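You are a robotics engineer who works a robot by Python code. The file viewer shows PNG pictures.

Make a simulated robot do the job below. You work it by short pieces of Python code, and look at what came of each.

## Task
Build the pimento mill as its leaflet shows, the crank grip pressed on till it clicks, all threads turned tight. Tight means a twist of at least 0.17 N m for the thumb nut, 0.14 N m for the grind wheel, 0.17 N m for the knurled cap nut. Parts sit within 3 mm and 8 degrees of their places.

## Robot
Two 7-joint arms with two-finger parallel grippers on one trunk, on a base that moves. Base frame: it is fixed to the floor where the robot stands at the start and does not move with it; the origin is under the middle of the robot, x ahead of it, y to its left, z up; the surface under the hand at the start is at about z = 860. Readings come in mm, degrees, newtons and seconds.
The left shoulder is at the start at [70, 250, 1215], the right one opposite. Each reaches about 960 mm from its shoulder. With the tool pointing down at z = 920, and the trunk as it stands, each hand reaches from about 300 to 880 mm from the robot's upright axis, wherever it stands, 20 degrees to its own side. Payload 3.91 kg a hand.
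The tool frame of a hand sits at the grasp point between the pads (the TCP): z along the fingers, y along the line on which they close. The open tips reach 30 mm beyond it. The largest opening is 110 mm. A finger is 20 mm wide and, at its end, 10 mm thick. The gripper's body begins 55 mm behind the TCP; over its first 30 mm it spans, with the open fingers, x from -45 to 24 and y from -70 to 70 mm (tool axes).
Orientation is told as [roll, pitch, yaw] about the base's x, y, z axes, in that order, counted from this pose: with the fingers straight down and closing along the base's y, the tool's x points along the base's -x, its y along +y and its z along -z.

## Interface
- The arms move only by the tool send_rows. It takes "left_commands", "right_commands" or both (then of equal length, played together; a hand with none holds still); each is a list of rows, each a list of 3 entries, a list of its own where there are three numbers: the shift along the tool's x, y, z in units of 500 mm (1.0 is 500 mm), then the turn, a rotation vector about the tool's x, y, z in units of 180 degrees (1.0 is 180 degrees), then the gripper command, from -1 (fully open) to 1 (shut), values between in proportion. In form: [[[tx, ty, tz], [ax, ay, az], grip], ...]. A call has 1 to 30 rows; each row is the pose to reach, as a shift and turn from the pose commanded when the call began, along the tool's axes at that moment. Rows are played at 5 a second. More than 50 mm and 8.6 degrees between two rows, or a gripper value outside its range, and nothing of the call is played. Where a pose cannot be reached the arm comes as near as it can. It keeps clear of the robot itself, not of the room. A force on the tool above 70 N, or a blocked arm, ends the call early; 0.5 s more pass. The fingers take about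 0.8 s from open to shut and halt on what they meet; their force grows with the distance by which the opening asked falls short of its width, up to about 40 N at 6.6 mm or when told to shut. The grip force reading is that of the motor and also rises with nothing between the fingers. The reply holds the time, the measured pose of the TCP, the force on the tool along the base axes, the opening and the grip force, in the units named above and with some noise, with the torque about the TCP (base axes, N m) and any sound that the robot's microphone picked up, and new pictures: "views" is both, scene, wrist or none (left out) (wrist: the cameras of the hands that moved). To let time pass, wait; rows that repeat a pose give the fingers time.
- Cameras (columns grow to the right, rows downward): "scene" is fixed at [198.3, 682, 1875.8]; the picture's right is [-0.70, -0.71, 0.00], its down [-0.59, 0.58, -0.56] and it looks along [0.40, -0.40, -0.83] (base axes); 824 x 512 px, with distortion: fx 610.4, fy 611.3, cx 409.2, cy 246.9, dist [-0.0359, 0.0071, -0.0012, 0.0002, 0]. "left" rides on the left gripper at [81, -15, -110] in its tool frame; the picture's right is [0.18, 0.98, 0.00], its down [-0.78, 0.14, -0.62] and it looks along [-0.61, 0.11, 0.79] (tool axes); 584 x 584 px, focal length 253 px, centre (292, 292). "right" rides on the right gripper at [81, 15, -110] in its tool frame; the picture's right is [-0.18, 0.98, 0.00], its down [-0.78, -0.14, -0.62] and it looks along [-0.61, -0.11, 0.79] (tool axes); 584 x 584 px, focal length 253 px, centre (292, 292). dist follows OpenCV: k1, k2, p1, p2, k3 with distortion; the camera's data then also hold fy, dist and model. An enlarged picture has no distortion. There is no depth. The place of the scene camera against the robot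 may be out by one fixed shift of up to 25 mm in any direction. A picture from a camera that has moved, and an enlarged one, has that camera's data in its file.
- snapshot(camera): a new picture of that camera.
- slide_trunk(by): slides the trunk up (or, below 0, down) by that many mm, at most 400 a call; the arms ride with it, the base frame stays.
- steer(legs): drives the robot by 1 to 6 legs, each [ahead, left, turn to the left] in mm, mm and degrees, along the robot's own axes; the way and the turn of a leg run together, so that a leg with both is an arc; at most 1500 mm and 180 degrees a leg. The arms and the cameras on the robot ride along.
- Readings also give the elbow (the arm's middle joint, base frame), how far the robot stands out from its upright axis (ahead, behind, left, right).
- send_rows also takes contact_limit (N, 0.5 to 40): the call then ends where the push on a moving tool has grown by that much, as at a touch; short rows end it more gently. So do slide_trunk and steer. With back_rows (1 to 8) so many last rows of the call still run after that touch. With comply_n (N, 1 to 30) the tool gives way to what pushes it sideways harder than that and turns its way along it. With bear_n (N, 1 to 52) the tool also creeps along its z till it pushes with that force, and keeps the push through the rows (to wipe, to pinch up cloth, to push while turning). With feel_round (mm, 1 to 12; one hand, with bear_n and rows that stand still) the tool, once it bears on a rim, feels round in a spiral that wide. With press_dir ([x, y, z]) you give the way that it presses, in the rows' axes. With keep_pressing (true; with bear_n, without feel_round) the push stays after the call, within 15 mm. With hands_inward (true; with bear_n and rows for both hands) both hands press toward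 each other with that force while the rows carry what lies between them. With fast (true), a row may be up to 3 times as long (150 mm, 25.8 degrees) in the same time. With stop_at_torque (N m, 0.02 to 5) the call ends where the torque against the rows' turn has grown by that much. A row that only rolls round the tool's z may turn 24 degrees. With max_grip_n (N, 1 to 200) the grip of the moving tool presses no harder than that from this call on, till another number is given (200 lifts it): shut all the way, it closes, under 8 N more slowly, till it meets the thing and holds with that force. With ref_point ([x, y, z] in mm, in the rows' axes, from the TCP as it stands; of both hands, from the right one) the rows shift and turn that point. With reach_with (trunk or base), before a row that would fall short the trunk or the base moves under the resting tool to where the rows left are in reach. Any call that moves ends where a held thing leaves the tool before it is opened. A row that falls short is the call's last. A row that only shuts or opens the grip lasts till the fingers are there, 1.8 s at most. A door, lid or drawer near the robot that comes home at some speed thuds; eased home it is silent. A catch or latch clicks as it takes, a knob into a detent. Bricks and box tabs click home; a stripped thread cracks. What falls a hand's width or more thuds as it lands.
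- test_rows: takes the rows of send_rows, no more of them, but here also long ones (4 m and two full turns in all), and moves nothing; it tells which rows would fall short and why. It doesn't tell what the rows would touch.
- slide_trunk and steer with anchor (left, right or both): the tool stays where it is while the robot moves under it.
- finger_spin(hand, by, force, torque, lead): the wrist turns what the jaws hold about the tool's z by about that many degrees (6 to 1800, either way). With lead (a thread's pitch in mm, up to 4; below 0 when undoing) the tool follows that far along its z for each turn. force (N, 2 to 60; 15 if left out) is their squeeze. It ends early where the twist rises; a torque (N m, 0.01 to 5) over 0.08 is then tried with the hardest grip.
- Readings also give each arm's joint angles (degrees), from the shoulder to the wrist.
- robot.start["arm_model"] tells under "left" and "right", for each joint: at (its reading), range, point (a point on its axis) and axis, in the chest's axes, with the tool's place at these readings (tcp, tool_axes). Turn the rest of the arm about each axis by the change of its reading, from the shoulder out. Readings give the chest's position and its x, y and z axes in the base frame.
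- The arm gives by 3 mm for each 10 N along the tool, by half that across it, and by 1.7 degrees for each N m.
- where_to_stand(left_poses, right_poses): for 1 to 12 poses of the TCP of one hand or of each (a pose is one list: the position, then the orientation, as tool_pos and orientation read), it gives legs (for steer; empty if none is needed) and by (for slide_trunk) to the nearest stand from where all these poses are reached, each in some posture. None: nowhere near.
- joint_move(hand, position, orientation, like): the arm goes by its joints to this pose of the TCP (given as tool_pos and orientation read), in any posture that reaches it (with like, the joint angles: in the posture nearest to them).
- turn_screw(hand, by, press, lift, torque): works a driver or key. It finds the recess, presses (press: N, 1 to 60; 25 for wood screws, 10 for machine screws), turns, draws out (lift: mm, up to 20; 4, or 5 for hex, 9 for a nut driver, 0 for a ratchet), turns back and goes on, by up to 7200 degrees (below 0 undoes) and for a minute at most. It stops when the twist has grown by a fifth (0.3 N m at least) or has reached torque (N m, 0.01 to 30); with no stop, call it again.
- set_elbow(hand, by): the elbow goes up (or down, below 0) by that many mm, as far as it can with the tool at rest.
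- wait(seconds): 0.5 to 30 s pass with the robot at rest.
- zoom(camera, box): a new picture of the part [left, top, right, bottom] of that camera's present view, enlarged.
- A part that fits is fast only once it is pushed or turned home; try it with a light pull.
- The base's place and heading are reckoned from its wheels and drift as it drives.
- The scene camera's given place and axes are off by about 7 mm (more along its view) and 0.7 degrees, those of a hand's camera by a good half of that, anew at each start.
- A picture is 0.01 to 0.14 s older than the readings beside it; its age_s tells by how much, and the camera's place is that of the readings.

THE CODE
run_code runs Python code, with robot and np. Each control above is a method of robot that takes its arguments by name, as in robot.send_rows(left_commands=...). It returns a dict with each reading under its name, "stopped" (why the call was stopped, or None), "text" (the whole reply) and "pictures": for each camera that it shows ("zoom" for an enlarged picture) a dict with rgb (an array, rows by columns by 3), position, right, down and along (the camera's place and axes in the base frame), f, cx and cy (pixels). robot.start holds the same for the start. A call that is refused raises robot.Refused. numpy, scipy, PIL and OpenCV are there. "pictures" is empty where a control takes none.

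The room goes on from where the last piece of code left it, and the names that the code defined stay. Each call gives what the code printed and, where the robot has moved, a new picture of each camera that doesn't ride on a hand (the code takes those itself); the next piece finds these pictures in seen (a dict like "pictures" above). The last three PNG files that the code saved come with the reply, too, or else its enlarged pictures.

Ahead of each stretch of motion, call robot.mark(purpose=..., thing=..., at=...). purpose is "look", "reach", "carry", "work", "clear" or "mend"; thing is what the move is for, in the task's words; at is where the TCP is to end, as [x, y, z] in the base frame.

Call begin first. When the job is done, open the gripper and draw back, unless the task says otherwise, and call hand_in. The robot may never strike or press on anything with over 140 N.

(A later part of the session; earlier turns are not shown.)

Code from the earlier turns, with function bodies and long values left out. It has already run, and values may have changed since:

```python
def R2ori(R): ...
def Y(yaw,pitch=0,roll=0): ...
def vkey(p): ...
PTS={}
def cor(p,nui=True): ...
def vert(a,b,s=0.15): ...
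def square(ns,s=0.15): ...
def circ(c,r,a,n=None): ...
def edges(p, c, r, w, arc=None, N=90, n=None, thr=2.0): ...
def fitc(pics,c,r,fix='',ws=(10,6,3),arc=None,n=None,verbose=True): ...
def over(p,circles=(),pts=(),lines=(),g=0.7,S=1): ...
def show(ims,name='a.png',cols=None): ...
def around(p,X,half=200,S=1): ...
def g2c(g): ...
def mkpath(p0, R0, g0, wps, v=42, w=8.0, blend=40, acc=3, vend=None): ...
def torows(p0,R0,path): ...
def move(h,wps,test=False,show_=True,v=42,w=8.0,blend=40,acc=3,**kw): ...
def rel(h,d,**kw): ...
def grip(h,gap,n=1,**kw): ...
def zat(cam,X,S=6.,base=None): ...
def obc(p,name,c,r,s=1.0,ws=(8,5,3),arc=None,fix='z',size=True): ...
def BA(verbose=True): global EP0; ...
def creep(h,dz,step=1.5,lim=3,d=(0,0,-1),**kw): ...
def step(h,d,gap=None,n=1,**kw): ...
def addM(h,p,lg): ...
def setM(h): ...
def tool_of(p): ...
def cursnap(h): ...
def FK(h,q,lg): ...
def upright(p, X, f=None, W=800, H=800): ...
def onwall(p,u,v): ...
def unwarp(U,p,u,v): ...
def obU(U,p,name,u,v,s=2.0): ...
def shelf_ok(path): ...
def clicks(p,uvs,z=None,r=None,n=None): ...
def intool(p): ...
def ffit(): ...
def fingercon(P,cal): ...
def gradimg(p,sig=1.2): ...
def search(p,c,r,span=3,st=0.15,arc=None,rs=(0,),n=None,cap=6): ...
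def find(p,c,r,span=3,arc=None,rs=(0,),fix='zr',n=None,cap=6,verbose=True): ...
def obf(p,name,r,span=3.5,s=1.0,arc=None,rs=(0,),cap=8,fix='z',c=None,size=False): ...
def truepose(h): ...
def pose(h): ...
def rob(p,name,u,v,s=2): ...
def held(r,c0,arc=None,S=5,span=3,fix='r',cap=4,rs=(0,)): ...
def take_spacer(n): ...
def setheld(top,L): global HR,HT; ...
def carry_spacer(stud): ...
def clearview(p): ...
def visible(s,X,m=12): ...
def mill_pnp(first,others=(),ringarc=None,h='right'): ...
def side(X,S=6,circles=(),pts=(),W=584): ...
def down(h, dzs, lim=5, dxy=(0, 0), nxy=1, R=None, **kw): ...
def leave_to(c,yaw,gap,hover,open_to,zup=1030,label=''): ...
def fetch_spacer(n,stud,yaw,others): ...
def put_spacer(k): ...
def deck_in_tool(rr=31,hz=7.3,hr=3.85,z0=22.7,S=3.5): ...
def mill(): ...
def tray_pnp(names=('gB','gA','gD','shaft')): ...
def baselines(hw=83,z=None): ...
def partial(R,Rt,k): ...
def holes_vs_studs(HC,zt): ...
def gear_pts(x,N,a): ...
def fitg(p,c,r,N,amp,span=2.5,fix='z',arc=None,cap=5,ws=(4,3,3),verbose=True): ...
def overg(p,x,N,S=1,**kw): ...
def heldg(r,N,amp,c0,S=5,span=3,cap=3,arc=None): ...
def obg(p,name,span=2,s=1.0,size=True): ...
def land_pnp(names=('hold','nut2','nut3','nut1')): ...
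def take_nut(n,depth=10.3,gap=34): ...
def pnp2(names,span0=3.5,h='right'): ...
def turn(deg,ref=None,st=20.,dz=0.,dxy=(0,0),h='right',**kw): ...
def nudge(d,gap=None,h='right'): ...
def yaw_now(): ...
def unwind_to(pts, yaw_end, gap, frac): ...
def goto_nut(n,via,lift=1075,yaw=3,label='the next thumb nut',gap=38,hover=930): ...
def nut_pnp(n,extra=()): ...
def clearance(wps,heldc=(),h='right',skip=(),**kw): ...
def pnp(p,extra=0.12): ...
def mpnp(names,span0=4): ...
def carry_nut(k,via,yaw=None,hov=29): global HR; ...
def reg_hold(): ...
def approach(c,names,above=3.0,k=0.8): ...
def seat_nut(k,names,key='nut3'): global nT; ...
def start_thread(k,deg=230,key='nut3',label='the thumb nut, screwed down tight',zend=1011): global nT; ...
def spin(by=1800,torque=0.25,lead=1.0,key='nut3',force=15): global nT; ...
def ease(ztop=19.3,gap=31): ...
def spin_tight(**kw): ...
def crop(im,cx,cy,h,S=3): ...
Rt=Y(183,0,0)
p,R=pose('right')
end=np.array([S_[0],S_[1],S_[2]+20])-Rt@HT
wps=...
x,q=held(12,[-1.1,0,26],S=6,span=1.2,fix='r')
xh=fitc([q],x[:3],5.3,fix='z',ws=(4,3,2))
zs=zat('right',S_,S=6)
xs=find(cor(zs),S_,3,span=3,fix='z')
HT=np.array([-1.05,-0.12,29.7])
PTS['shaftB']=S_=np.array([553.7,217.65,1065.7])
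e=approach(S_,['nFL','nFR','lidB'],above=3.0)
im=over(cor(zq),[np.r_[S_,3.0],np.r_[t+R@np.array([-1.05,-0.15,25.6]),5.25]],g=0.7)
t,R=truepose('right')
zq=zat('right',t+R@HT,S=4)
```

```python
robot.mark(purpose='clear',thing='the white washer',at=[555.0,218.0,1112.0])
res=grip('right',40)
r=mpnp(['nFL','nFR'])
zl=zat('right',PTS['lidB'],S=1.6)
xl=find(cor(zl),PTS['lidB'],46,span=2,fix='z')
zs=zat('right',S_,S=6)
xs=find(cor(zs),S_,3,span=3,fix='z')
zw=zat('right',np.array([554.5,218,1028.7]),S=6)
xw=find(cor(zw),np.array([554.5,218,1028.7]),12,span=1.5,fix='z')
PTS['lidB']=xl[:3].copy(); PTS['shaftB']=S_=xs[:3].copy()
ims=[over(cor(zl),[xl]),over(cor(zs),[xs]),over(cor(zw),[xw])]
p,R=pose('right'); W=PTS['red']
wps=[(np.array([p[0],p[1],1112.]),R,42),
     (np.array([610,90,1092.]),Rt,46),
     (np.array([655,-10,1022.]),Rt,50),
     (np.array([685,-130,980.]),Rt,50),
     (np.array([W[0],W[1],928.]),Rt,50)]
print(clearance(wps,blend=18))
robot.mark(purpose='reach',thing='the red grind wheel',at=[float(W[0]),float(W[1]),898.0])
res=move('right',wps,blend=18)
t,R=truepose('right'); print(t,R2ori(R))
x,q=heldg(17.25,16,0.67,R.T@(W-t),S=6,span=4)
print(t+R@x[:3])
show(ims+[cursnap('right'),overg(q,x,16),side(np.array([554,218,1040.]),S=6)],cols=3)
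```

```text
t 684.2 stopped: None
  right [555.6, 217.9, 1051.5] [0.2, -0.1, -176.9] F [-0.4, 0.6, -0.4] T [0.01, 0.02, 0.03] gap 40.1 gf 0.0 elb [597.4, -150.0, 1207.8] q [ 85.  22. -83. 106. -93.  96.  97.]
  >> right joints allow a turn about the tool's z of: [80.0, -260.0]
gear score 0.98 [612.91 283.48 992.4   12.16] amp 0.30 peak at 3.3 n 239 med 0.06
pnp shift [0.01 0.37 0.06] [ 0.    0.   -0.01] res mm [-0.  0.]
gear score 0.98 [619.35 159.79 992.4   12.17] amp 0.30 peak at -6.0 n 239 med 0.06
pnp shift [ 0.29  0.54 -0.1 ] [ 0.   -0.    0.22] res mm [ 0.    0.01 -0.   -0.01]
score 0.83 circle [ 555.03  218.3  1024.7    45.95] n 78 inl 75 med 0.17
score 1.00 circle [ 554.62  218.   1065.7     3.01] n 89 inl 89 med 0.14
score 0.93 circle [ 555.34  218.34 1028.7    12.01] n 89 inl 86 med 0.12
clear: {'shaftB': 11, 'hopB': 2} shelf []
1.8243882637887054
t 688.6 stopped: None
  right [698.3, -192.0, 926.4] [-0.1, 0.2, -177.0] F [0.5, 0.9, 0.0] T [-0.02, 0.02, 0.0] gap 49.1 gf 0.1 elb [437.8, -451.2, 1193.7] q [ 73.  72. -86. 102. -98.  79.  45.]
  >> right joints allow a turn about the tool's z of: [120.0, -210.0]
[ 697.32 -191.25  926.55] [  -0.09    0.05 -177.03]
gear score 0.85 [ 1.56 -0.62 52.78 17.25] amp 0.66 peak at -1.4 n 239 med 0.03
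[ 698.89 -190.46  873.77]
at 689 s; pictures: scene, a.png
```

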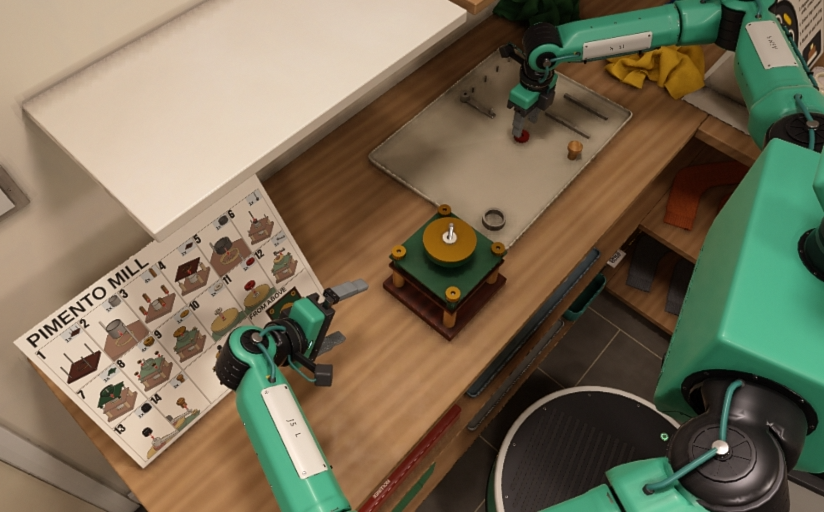

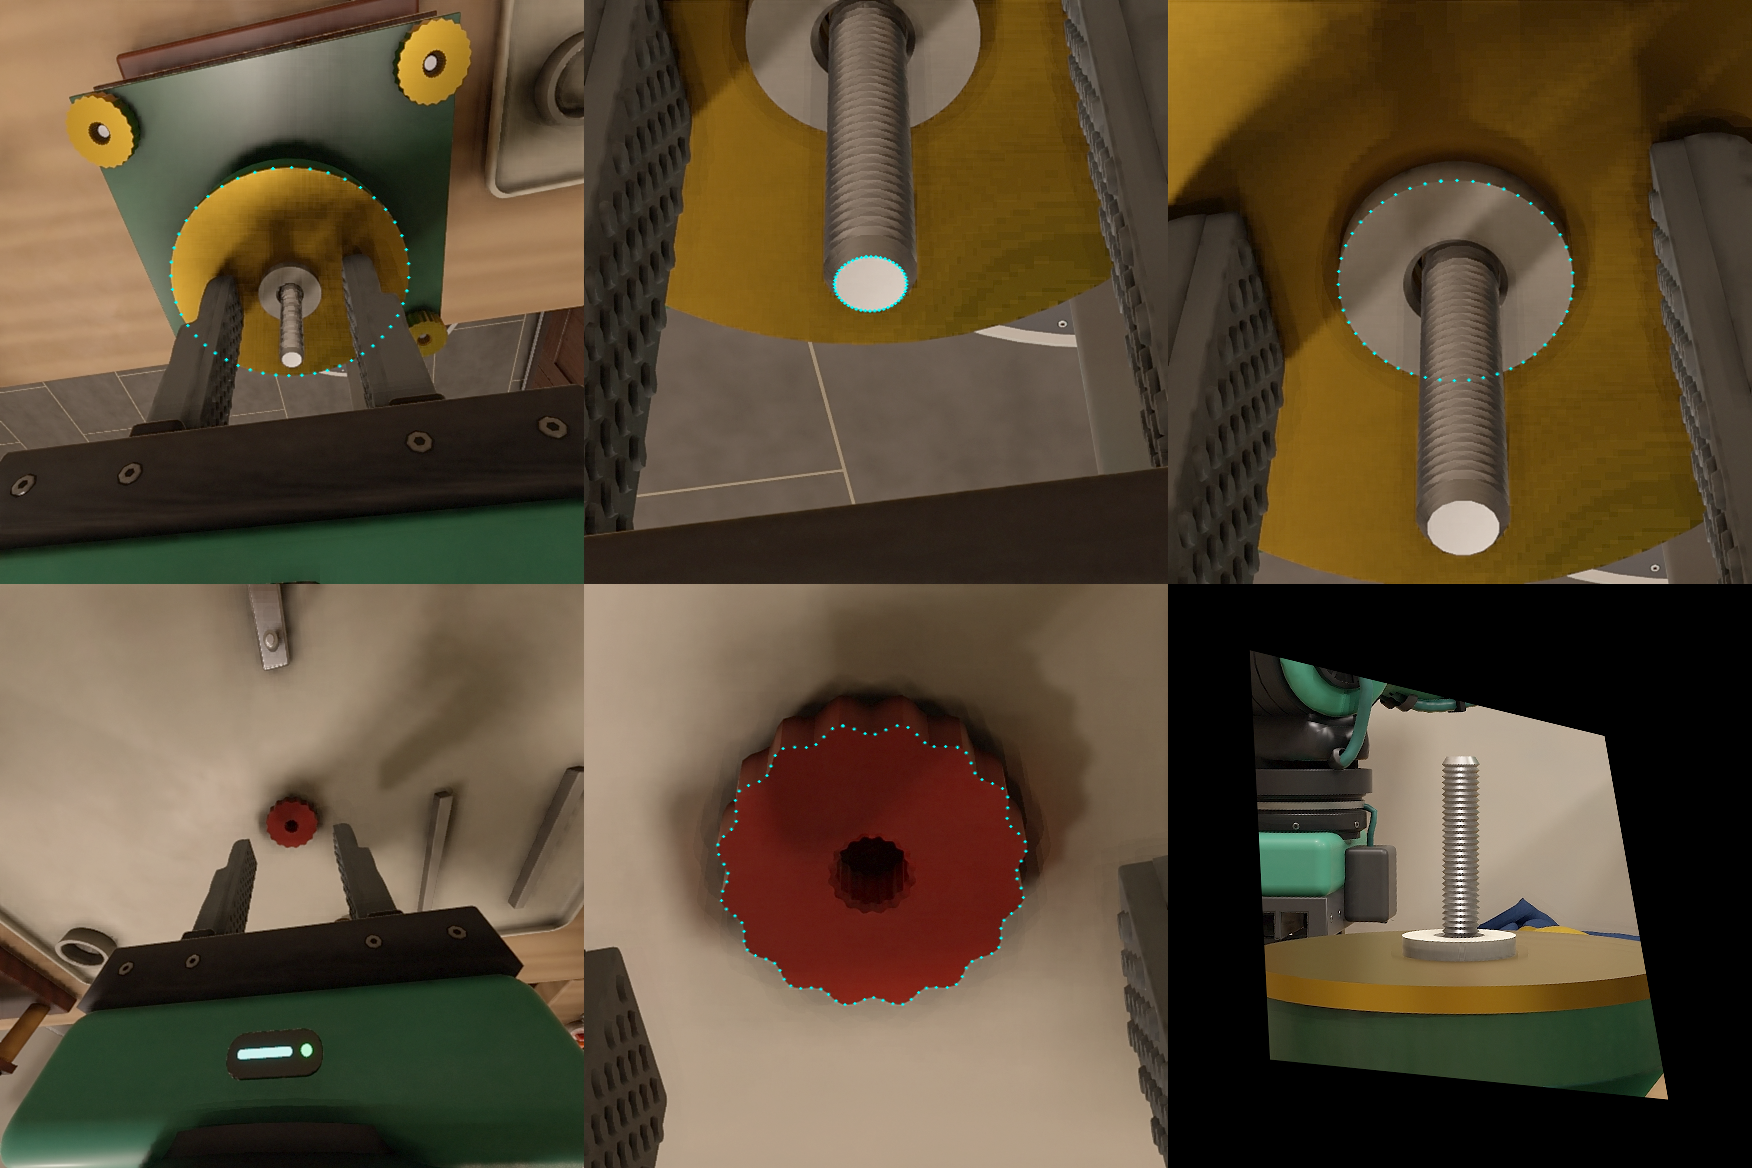

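```python
p,R=pose('right')
d=R@(np.array(x[:3])-[0,0,23.0])
res=move('right',[(p+d,Y(195,0,0),44)],v=14,acc=6,blend=0)
x,q=heldg(17.25,16,0.67,[0,0,23],S=5,span=4)
B=over(q,[np.r_[x[:3],17.9],np.r_[x[:3]+[0,0,9],17.9],np.r_[x[:3]+[0,0,10],17.9]],g=0.5)
show([overg(q,x,16),B])
```

```text
t 690.3 stopped: None
  right [699.6, -191.5, 896.7] [0.0, -0.1, -165.2] F [0.3, -1.1, 0.1] T [-0.01, -0.01, 0.0] gap 45.2 gf 0.1 elb [442.6, -447.1, 1181.6] q [  70.   70.  -87.  100. -100.   76.   33.]
  >> right joints allow a turn about the tool's z of: [140.0, -200.0]
gear score 0.89 [-0.23 -0.73 23.15 17.25] amp 0.67 peak at 10.4 n 238 med 0.46
at 690 s; pictures: scene, a.png
```

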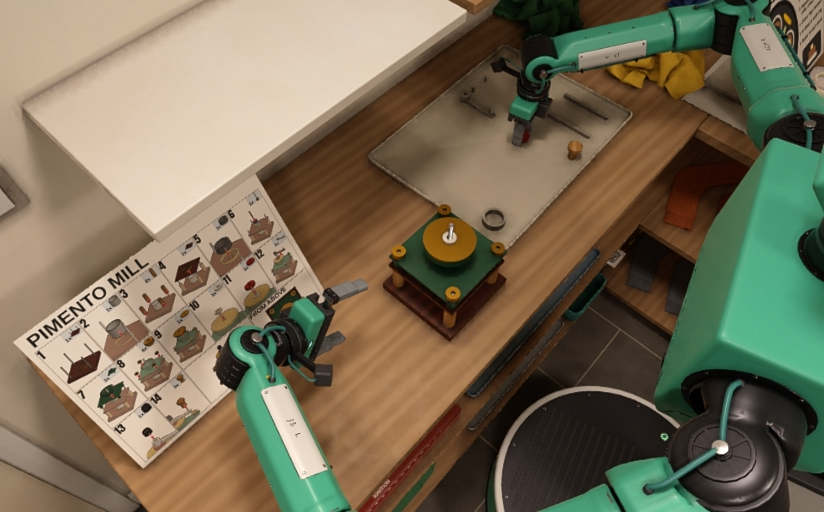

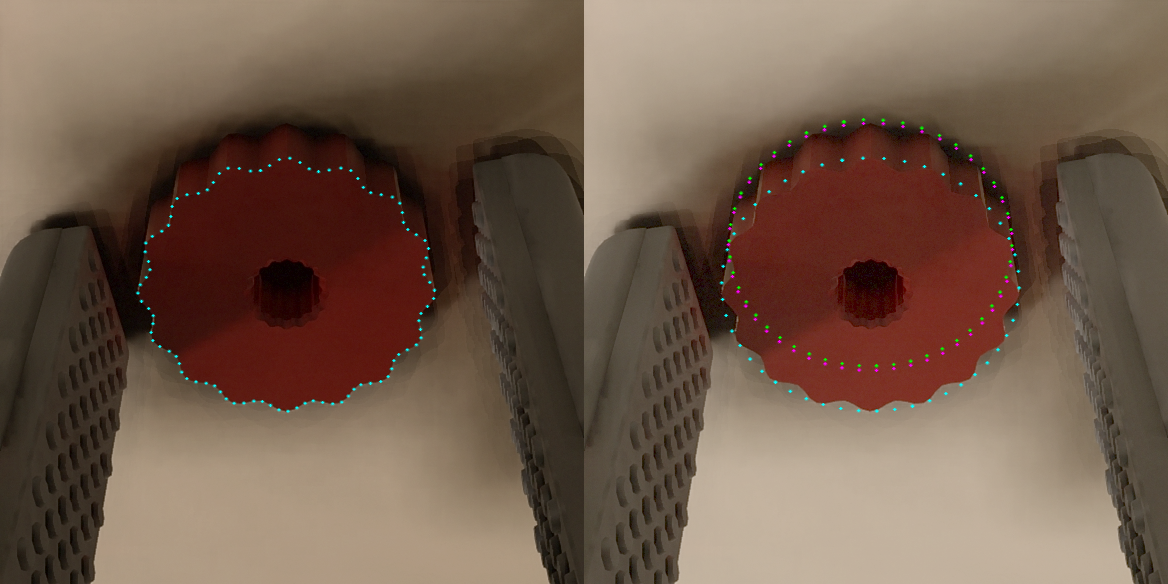

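```python
res=nudge([-0.1,-0.6,0.7],gap=40)
res=grip('right',27)
x,q=heldg(17.25,16,0.67,[0,0,22.5],S=5,span=2)
imA=overg(q,x,16)
setheld(np.array(x[:3]),9.0)
p,R=pose('right'); S_=PTS['shaftB']
Re=Y(378,0,0)
end=np.array([S_[0],S_[1],S_[2]+34])-Re@HT
wps=[(p+[0,0,45],R,27),
     (np.array([675,-100,1000.]),Y(235,0,0),27),
     (np.array([640,-10,1025.]),Y(285,0,0),27),
     (np.array([595,95,1115.]),Y(340,0,0),27),
     (end,Re,27)]
print(clearance(wps,blend=35))
print(move('right',wps,blend=35,v=42,test=True)['text'])
show([imA])
```

```text
t 691.0 stopped: None
  right [697.9, -191.4, 895.2] [0.0, -0.1, -165.1] F [1.1, 0.0, -0.6] T [-0.02, -0.05, 0.02] gap 40.0 gf 0.0 elb [439.6, -445.8, 1182.8] q [  70.   70.  -87.  101. -100.   76.   33.]
  >> right joints allow a turn about the tool's z of: [140.0, -200.0]
t 691.8 stopped: None
  right [697.8, -191.1, 895.0] [0.0, -0.2, -165.1] F [0.7, 0.2, -1.5] T [0.01, 0.0, 0.05] gap 34.1 gf 39.4 elb [442.9, -444.6, 1181.3] q [  70.   70.  -87.  101. -100.   76.   33.]
  >> right joints allow a turn about the tool's z of: [140.0, -200.0]
gear score 0.86 [ 0.46 -0.03 22.76 17.25] amp 0.64 peak at 10.3 n 239 med 0.44
held tip [ 0.49 -0.03 31.76] [  -0.01   -0.21 -165.1 ]
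clear: {'shaftB': 31} shelf []
31.405565335712243
27 rows; right hand would fall short: row 26, 27 (row 26: joint 3, 7 at its end (1 is at the shoulder); short by 2.0 mm and 54.0 degrees; another posture of the arm reaches the last pose; with reach_with the robot looks for a place from which the rows are in reach)
right hand would fall short: row 26, 27 (row 26: joint 3, 7 at its end (1 is at the shoulder); short by 2.0 mm and 54.0 degrees; another posture of the arm reaches the last pose; with reach_with the robot looks for a place from which the rows are in reach)
at 692 s; pictures: scene, a.png
```

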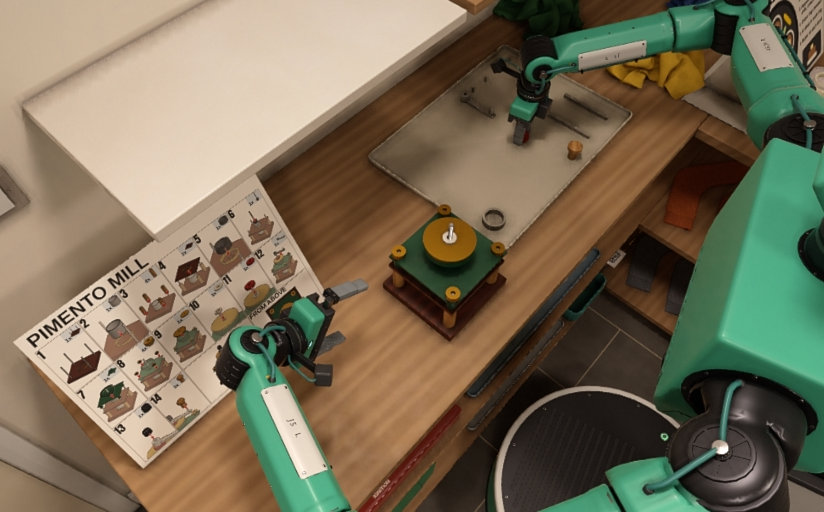

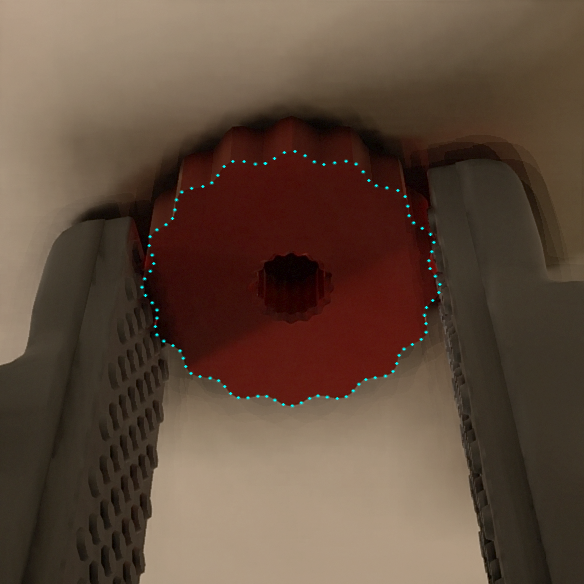

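```python
Re=Y(370,0,0)
end=np.array([S_[0],S_[1],S_[2]+36])-Re@HT
wps=[(p+[0,0,45],R,27),
     (np.array([675,-100,1000.]),Y(235,0,0),27),
     (np.array([640,-10,1025.]),Y(280,0,0),27),
     (np.array([595,95,1115.]),Y(335,0,0),27),
     (end,Re,27)]
tt=move('right',wps,blend=35,v=42,test=True)['text']
assert 'every row' in tt
robot.mark(purpose='carry',thing='the red grind wheel, onto the top of the shaft',at=[float(S_[0]),float(S_[1]),1097.0])
res=move('right',wps,blend=35,v=42)
r=mpnp(['nNL','nNR','lidB'])
t,R=truepose('right'); print(t,R2ori(R),'tip',t+R@HT)
x,q=heldg(17.25,16,0.67,[0.46,0,22.7],S=5,span=2)
zs=zat('right',S_,S=6)
xs=find(cor(zs),S_,3,span=3,fix='z')
show([overg(q,x,16),over(cor(zs),[xs]),side(S_+[0,0,10],S=6)],cols=3)
```

```text
26 rows; every row is in reach
t 698.2 stopped: None
  right [556.7, 216.9, 1128.3] [0.0, -0.2, 10.0] F [0.4, 0.0, -0.1] T [0.0, 0.03, -0.04] gap 34.1 gf 39.5 elb [594.7, -147.7, 1251.1] q [ 92.  22. -79. 104. -86. 101. -90.]
  >> right joints allow a turn about the tool's z of: [260.0, -80.0]
gear score 1.00 [489.57 274.86 992.4   12.11] amp 0.31 peak at -1.4 n 239 med 0.03
pnp shift [-0.41  2.    0.15] [0.01 0.   0.07] res mm [ 0.01 -0.  ]
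gear score 1.00 [495.72 153.68 992.4   12.11] amp 0.30 peak at -2.0 n 239 med 0.03
pnp shift [-0.36  1.66  1.27] [0.01 0.   0.19] res mm [ 0.05 -0.   -0.04  0.01]
score 0.91 circle [ 554.76  218.39 1024.7    46.07] n 81 inl 76 med 0.09
pnp shift [-0.35  1.64  1.39] [0.01 0.   0.19] res mm [ 0.03 -0.03 -0.   -0.01 -0.08  0.21]
[ 555.99  218.53 1131.26] [ 0.15 -0.22 10.1 ] tip [ 555.61  218.52 1099.5 ]
gear score 0.89 [ 0.44  0.03 22.78 17.25] amp 0.64 peak at 10.3 n 237 med 0.05
score 0.55 circle [ 551.86  218.98 1065.7     2.95] n 69 inl 53 med 0.72
at 698 s; pictures: scene, a.png
```

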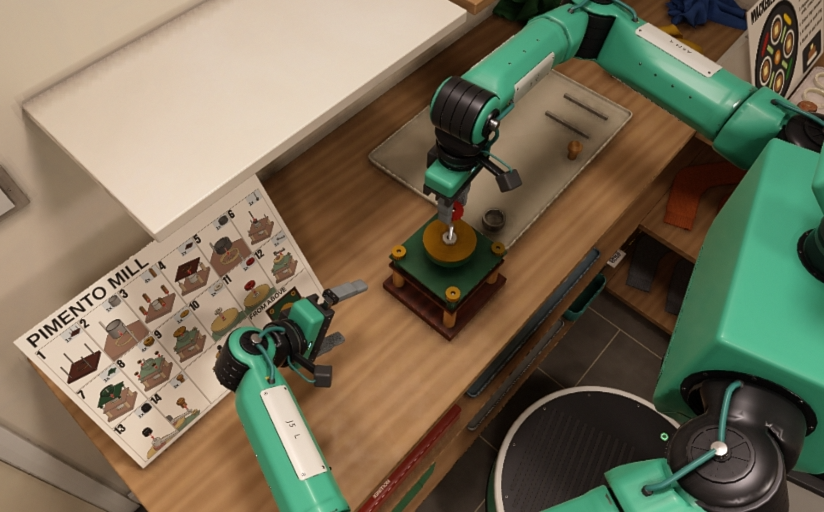

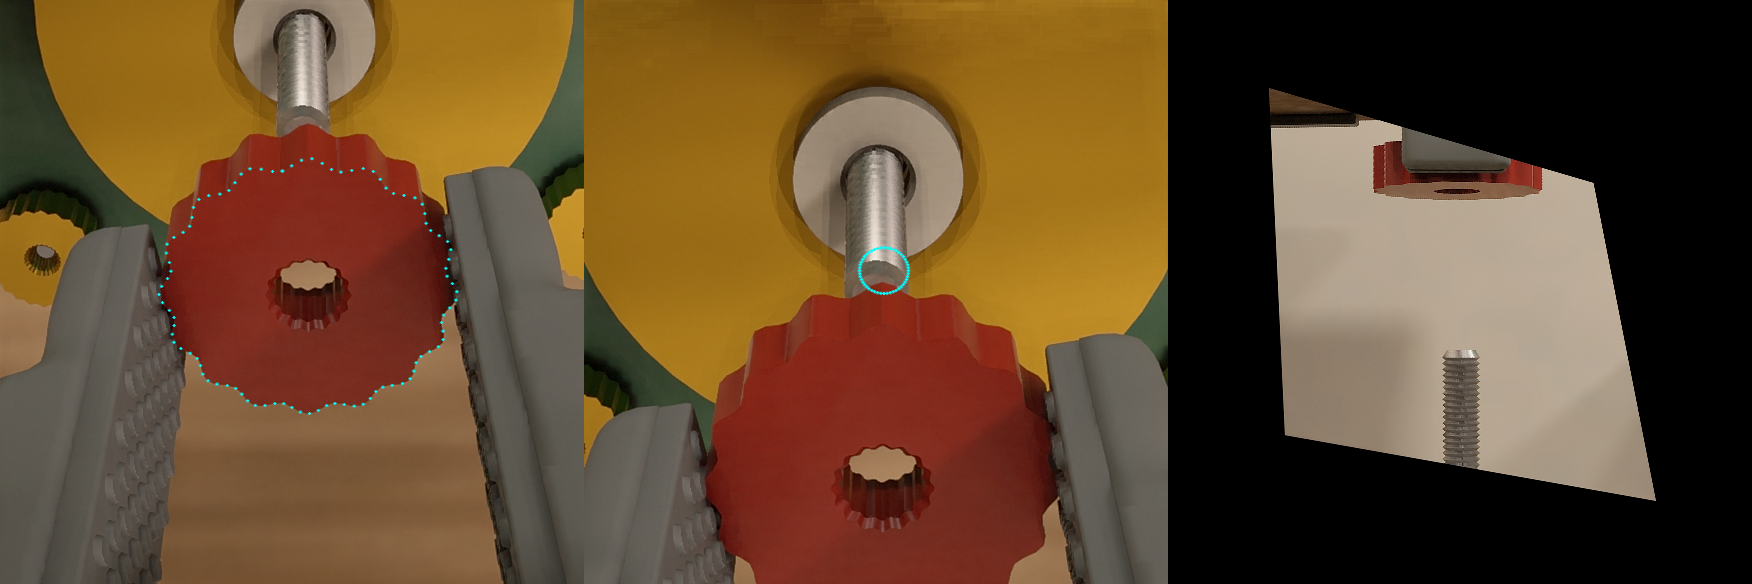

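```python
e=approach(S_,['nNL','nNR','lidB'],above=3.0)
t,R=truepose('right'); print(t,R2ori(R),'tip',t+R@HT,e)
zq=zat('right',t+R@HT,S=6)
im=over(cor(zq),[np.r_[S_,3.0]],g=0.7)
show([side(S_+[0,0,0],S=6),im])
```

```text
t 699.3 stopped: None
  right [554.6, 216.7, 1099.6] [0.0, -0.2, 10.0] F [-0.7, 0.6, -0.7] T [0.03, 0.04, 0.02] gap 34.1 gf 39.4 elb [598.3, -149.7, 1234.9] q [ 90.  22. -81. 106. -88.  99. -90.]
  >> right joints allow a turn about the tool's z of: [260.0, -80.0]
gear score 0.99 [490.   275.95 992.4   12.14] amp 0.30 peak at -1.3 n 239 med 0.03
pnp shift [-0.82  0.95  0.07] [0.   0.   0.08] res mm [ 0.01 -0.  ]
gear score 0.99 [496.07 153.24 992.4   12.15] amp 0.31 peak at -1.8 n 239 med 0.02
pnp shift [-0.86  0.87  0.38] [0.   0.   0.06] res mm [ 0.01 -0.   -0.01  0.  ]
score 0.81 circle [ 554.78  218.42 1024.7    46.06] n 68 inl 64 med 0.08
pnp shift [-0.85  0.84  0.47] [0.01 0.   0.05] res mm [ 0.   -0.03  0.03 -0.01 -0.1   0.18]
to go [-0.01 -0.09 -4.73] [ 0.05 -0.17 10.12]
[ 555.02  218.16 1102.19] [ 0.05 -0.17 10.12] tip [ 554.63  218.09 1070.43] [-0.01 -0.09 -4.73]
at 699 s; pictures: scene, a.png
```

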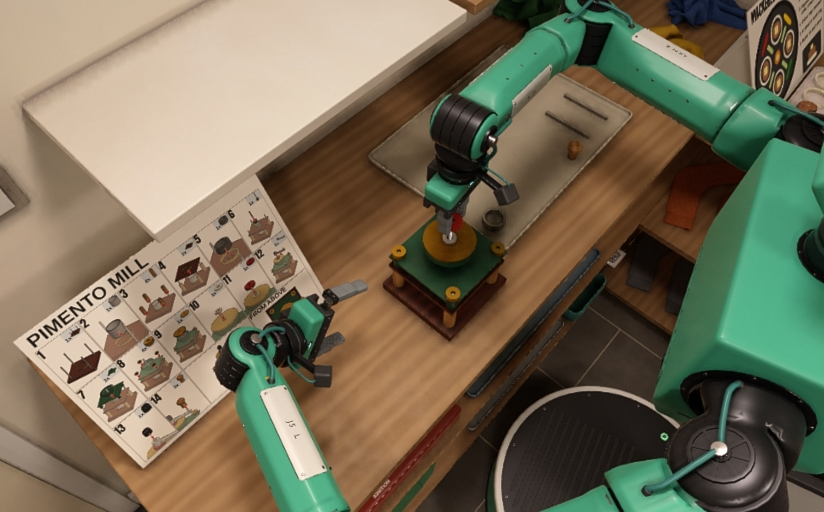

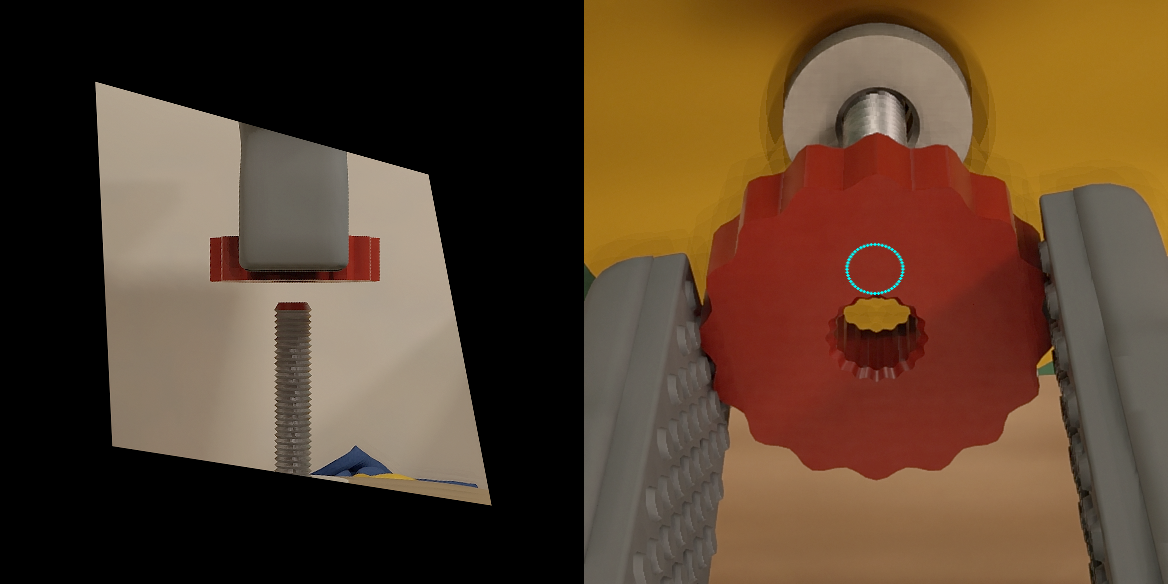

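```python
res=down('right',[(3,1.5),(16,1.0)],lim=4,dxy=(0.2,-0.1),nxy=1)
r=mpnp(['nNL','nNR','lidB'])
t,R=truepose('right'); print(t,R2ori(R),'tip',t+R@HT)
x,q=heldg(17.25,16,0.67,[0.46,0,22.7],S=5,span=2)
show([side(S_+[0,0,-5],S=6),overg(q,x,16)])
```

```text
t 702.5 stopped: None
  right [554.5, 217.0, 1084.4] [0.0, -0.2, 10.0] F [0.6, 0.1, -0.1] T [-0.02, -0.03, -0.02] gap 34.1 gf 39.6 elb [596.7, -149.7, 1223.5] q [ 88.  22. -82. 106. -90.  98. -90.]
  >> right joints allow a turn about the tool's z of: [260.0, -80.0]
gear score 0.99 [488.34 276.13 992.4   12.16] amp 0.31 peak at -1.4 n 239 med 0.04
pnp shift [0.69 0.81 0.1 ] [ 0.   -0.   -0.04] res mm [0. 0.]
gear score 0.99 [495.56 153.02 992.4   12.17] amp 0.30 peak at -2.0 n 239 med 0.03
pnp shift [0.91 0.74 0.11] [ 0.   -0.    0.18] res mm [ 0.   -0.    0.    0.01]
score 0.92 circle [ 554.74  218.31 1024.7    46.06] n 84 inl 79 med 0.15
pnp shift [0.92 0.74 0.21] [ 0.   -0.    0.18] res mm [-0.02 -0.03  0.03 -0.02 -0.01  0.21]
[ 554.37  218.   1086.84] [ 0.06 -0.31 10.11] tip [ 554.05  217.94 1055.08]
gear score 0.90 [ 0.49 -0.04 22.7  17.25] amp 0.63 peak at 10.1 n 239 med 0.04
at 703 s; pictures: scene, a.png
```

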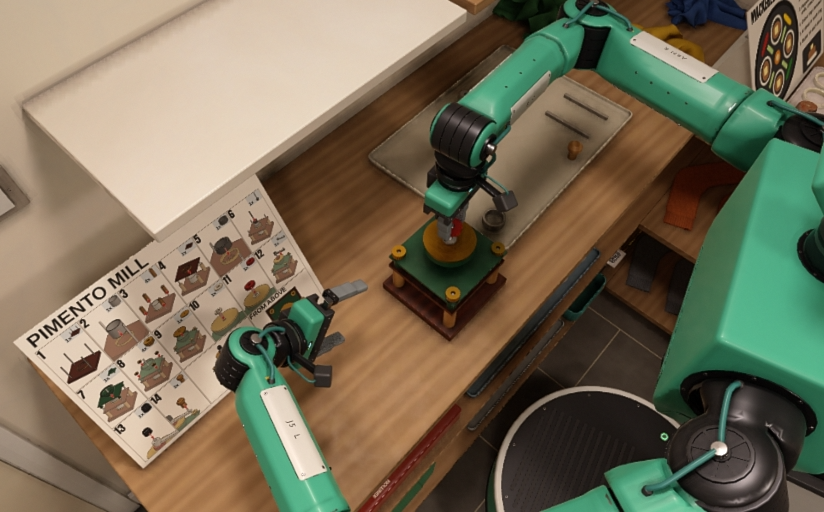

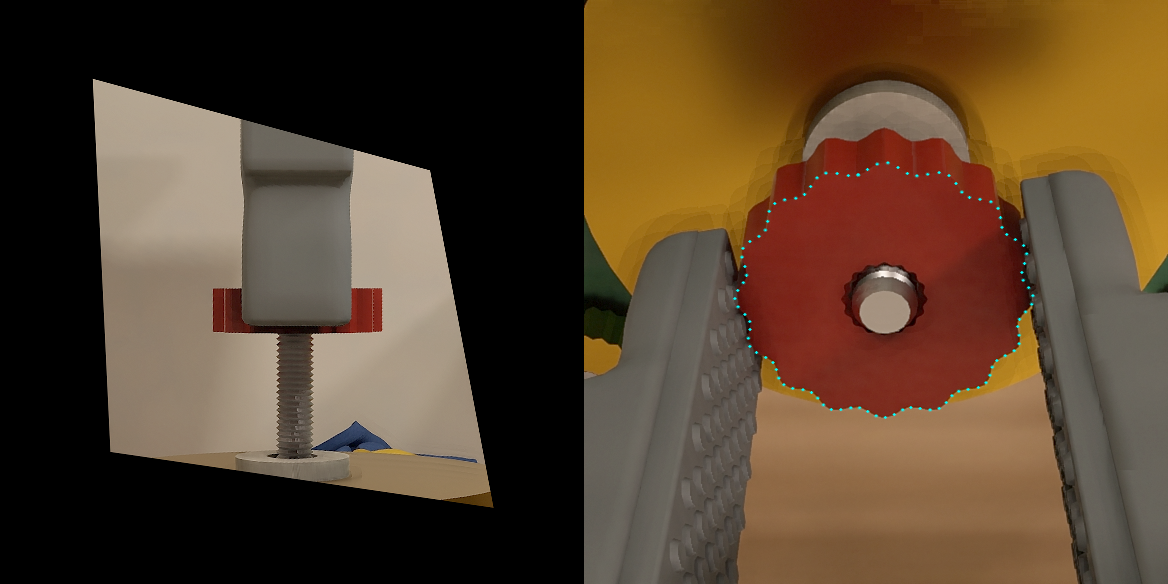

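```python
res=down('right',[(14,2.0),(27,1.0)],lim=4,dxy=(0.3,0.1),nxy=1)
r=mpnp(['nNL','nNR','lidB'])
t,R=truepose('right'); print(t,R2ori(R),'tip',t+R@HT)
x,q=heldg(17.25,16,0.67,[0.46,0,22.7],S=5,span=2)
show([side(np.array([554,218,1040.]),S=6),overg(q,x,16)])
```

```text
t 706.2 stopped: stopped in row 16 (right hand): the force on the tool changed by as much as was asked; the commanded pose now lies on the row's line, as far along as the tool got
  right [553.7, 216.7, 1063.2] [0.0, -0.2, 10.0] F [0.0, 0.0, 0.1] T [0.01, -0.07, 0.02] gap 34.1 gf 39.7 elb [595.8, -150.5, 1214.6] q [ 87.  22. -83. 106. -92.  96. -90.]
  >> right joints allow a turn about the tool's z of: [260.0, -80.0]
  >> stopped in row 16 (right hand): the force on the tool changed by as much as was asked; the commanded pose now lies on the row's line, as far along as the tool got
gear score 0.97 [489.04 276.46 992.4   12.17] amp 0.31 peak at -1.3 n 239 med 0.04
pnp shift [0.04 0.48 0.06] [ 0.   -0.    0.01] res mm [0. 0.]
gear score 0.98 [495.8  152.91 992.4   12.17] amp 0.30 peak at -1.9 n 239 med 0.02
pnp shift [ 0.17  0.51 -0.1 ] [ 0.   -0.    0.11] res mm [-0. -0.  0.  0.]
score 0.90 circle [ 554.5   217.8  1024.7    46.01] n 79 inl 76 med 0.17
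pnp shift [0.19 0.61 0.07] [-0.02 -0.    0.14] res mm [-0.1  -0.01  0.   -0.08  0.41  0.37]
[ 555.39  217.89 1066.31] [ 0.05 -0.18 10.15] tip [ 555.    217.82 1034.55]
gear score 0.83 [ 0.57  0.04 22.59 17.25] amp 0.65 peak at 10.1 n 225 med 0.47
at 706 s; pictures: scene, a.png
```

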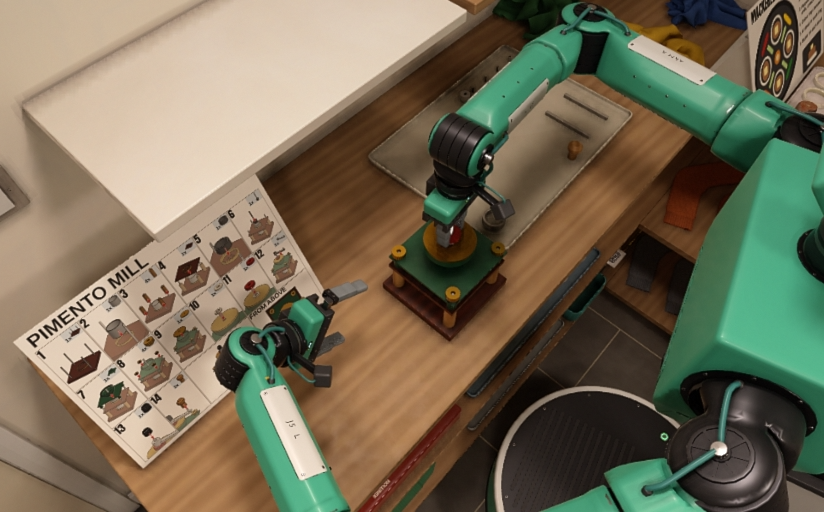

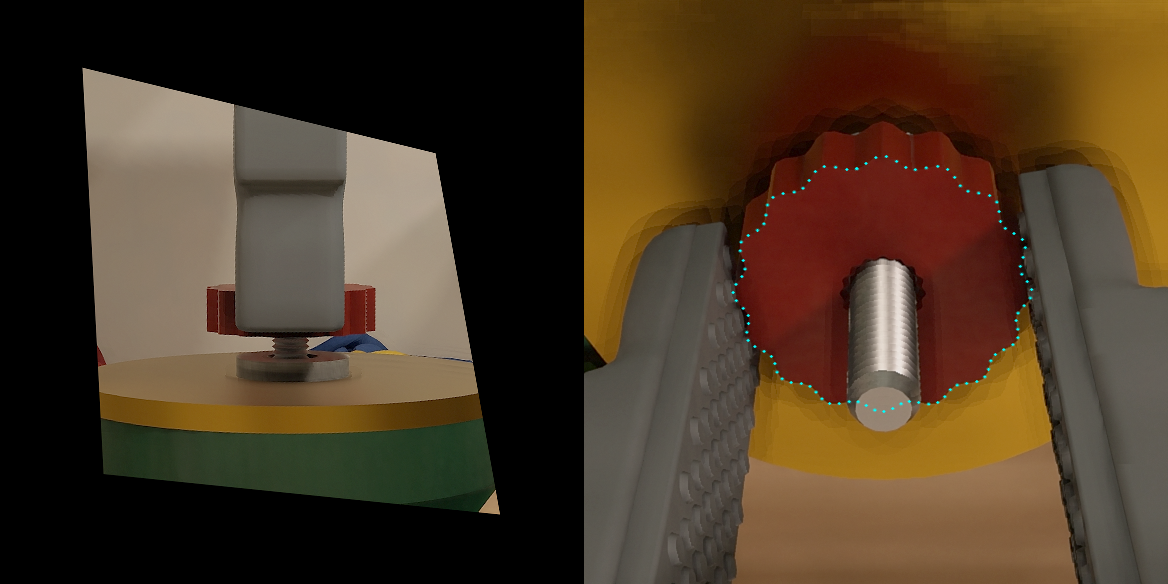

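```python
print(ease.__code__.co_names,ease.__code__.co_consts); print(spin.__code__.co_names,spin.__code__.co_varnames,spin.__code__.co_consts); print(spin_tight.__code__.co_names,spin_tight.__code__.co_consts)
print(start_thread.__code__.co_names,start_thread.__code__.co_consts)
SIDE0=side(np.array([554,218,1040.]),S=6)
robot.mark(purpose='work',thing='the red grind wheel, screwed down tight',at=[555.0,218.0,1060.0])
res=turn(240,ref=[0.5,0.0,27.0],bear_n=4,stop_at_torque=0.15)
r=mpnp(['nFL','nFR','nNL','nNR'])
t,R=truepose('right'); 
x,q=heldg(17.25,16,0.67,[0.46,0,22.7],S=5,span=2)
print(t,R2ori(R),'top',t+R@x[:3])
show([SIDE0,side(np.array([554,218,1040.]),S=6),overg(q,x,16)])
```

```text
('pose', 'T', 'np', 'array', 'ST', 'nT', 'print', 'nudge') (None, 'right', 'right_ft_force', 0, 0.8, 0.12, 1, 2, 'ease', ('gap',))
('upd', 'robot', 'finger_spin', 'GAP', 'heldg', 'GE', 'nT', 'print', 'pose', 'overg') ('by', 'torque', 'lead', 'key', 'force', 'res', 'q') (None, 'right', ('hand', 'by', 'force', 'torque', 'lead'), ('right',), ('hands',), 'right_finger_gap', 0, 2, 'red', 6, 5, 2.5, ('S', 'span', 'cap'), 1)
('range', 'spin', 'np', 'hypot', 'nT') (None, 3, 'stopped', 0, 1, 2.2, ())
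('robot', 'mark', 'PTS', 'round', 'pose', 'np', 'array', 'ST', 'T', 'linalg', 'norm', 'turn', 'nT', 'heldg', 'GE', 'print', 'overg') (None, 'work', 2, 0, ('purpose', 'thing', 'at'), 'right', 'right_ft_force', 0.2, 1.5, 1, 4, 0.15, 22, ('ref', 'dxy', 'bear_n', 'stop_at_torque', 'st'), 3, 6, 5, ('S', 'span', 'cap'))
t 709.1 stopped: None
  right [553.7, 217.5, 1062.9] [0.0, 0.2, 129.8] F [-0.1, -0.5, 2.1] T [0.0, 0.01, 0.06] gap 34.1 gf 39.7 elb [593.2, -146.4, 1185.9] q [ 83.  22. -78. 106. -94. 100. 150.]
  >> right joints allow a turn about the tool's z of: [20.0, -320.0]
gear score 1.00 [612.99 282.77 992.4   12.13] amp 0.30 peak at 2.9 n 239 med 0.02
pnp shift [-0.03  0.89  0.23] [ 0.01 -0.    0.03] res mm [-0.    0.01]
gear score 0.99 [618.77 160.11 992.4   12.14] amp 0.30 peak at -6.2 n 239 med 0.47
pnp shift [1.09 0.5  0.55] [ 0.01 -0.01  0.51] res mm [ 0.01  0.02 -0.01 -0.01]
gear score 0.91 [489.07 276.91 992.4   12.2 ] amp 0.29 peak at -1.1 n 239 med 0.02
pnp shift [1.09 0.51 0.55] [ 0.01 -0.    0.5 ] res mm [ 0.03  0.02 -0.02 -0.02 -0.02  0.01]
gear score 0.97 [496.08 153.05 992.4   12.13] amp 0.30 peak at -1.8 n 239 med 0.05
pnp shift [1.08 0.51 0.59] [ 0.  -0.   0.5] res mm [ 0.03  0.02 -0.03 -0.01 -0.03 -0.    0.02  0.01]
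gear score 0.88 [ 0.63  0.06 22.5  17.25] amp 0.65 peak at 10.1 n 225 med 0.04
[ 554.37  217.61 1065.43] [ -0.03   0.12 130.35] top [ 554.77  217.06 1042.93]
at 709 s; pictures: scene, a.png
```

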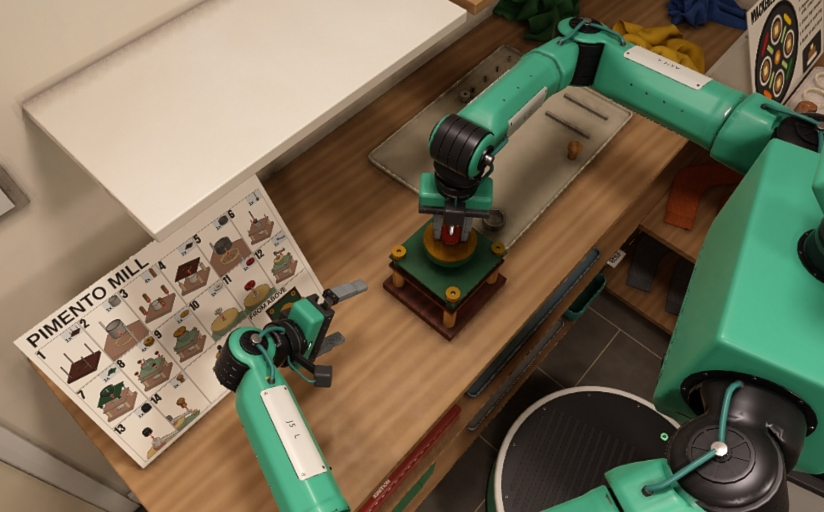

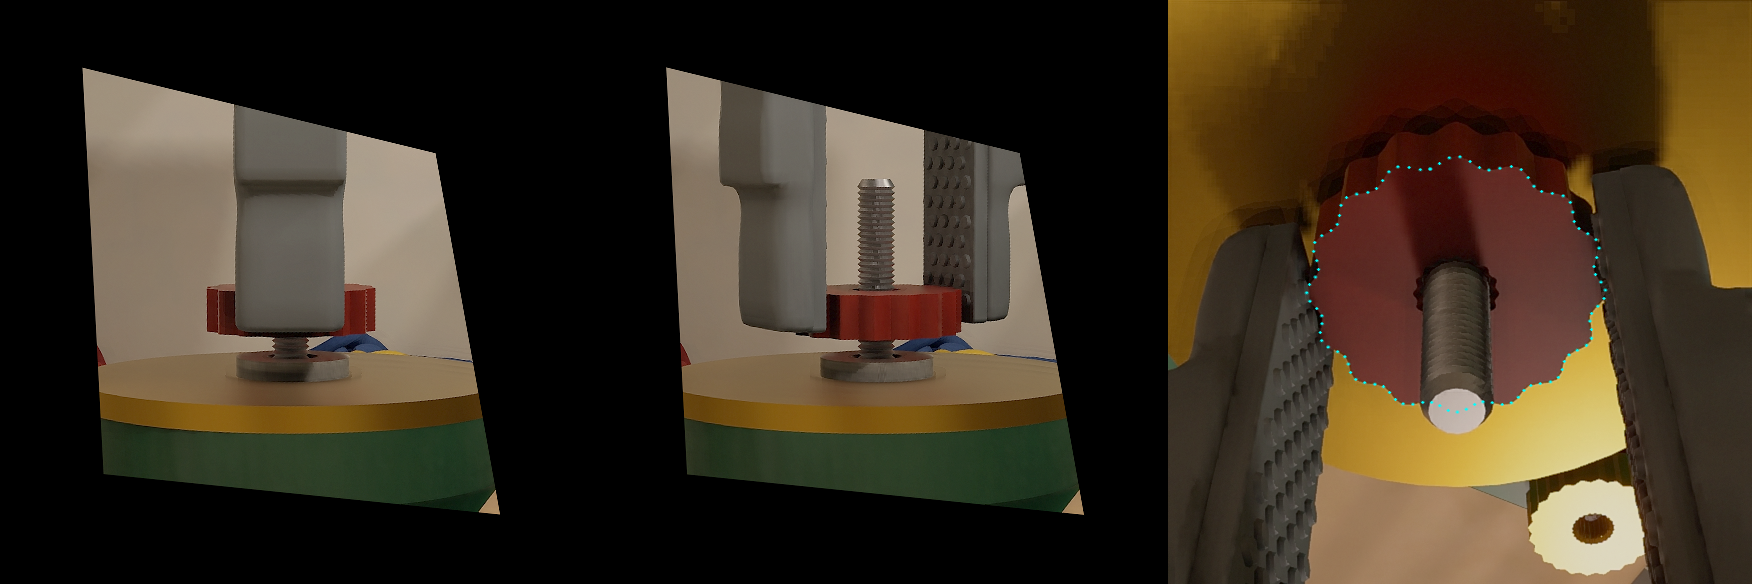

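```python
nT=np.array(x)
ease(ztop=22.3,gap=42)
res,im=spin(by=1800,torque=0.22,lead=1.25,key='red')
r=mpnp(['nFL','nFR','nNL','nNR'])
t,R=truepose('right'); print('top',t+R@np.array(nT[:3]))
show([im,side(np.array([554,218,1040.]),S=6),cursnap('right')])
```

```text
ease [ 0.55  0.09 -0.6 ]
t 710.0 stopped: None
  right [554.2, 216.2, 1062.0] [0.1, 0.2, 129.7] F [0.6, -0.3, -0.8] T [-0.01, 0.02, 0.0] gap 42.2 gf 0.1 elb [591.9, -151.8, 1189.5] q [ 83.  22. -78. 106. -94. 100. 150.]
  >> right joints allow a turn about the tool's z of: [20.0, -320.0]
t 773.7 stopped: None
  right [552.7, 215.4, 1062.3] [-0.4, 1.0, 129.4] F [0.6, -0.7, 0.0] T [-0.01, -0.03, 0.01] gap 53.8 gf 0.0 elb [590.4, -141.5, 1173.6] q [ 80.  21. -75. 106. -97. 104. 151.]
  >> fingers rolled: 900.0
  >> strokes: 6
gear score 0.81 [ 0.06  0.09 21.19 17.25] amp 0.66 peak at 9.2 n 226 med 0.49
[ 553.04  216.15 1064.55]
gear score 0.99 [612.5  283.26 992.4   12.15] amp 0.30 peak at 3.3 n 239 med 0.03
pnp shift [0.3  0.51 0.15] [ 0.   -0.   -0.04] res mm [-0.  0.]
gear score 1.00 [619.39 159.93 992.4   12.18] amp 0.30 peak at -5.9 n 239 med 0.07
pnp shift [0.81 0.41 0.18] [ 0.   -0.    0.17] res mm [ 0.    0.01 -0.01 -0.  ]
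gear score 1.00 [489.01 276.89 992.4   12.2 ] amp 0.30 peak at -1.1 n 239 med 0.01
pnp shift [0.8  0.44 0.17] [ 0.   -0.    0.15] res mm [ 0.04  0.02 -0.01 -0.02 -0.04  0.01]
gear score 0.96 [495.92 153.07 992.4   12.14] amp 0.30 peak at -1.8 n 239 med 0.07
pnp shift [0.84 0.41 0.1 ] [ 0.01 -0.    0.16] res mm [ 0.04  0.03  0.01 -0.02 -0.04  0.05 -0.02 -0.03]
top [ 554.11  216.34 1043.4 ]
at 774 s; pictures: scene, a.png
```

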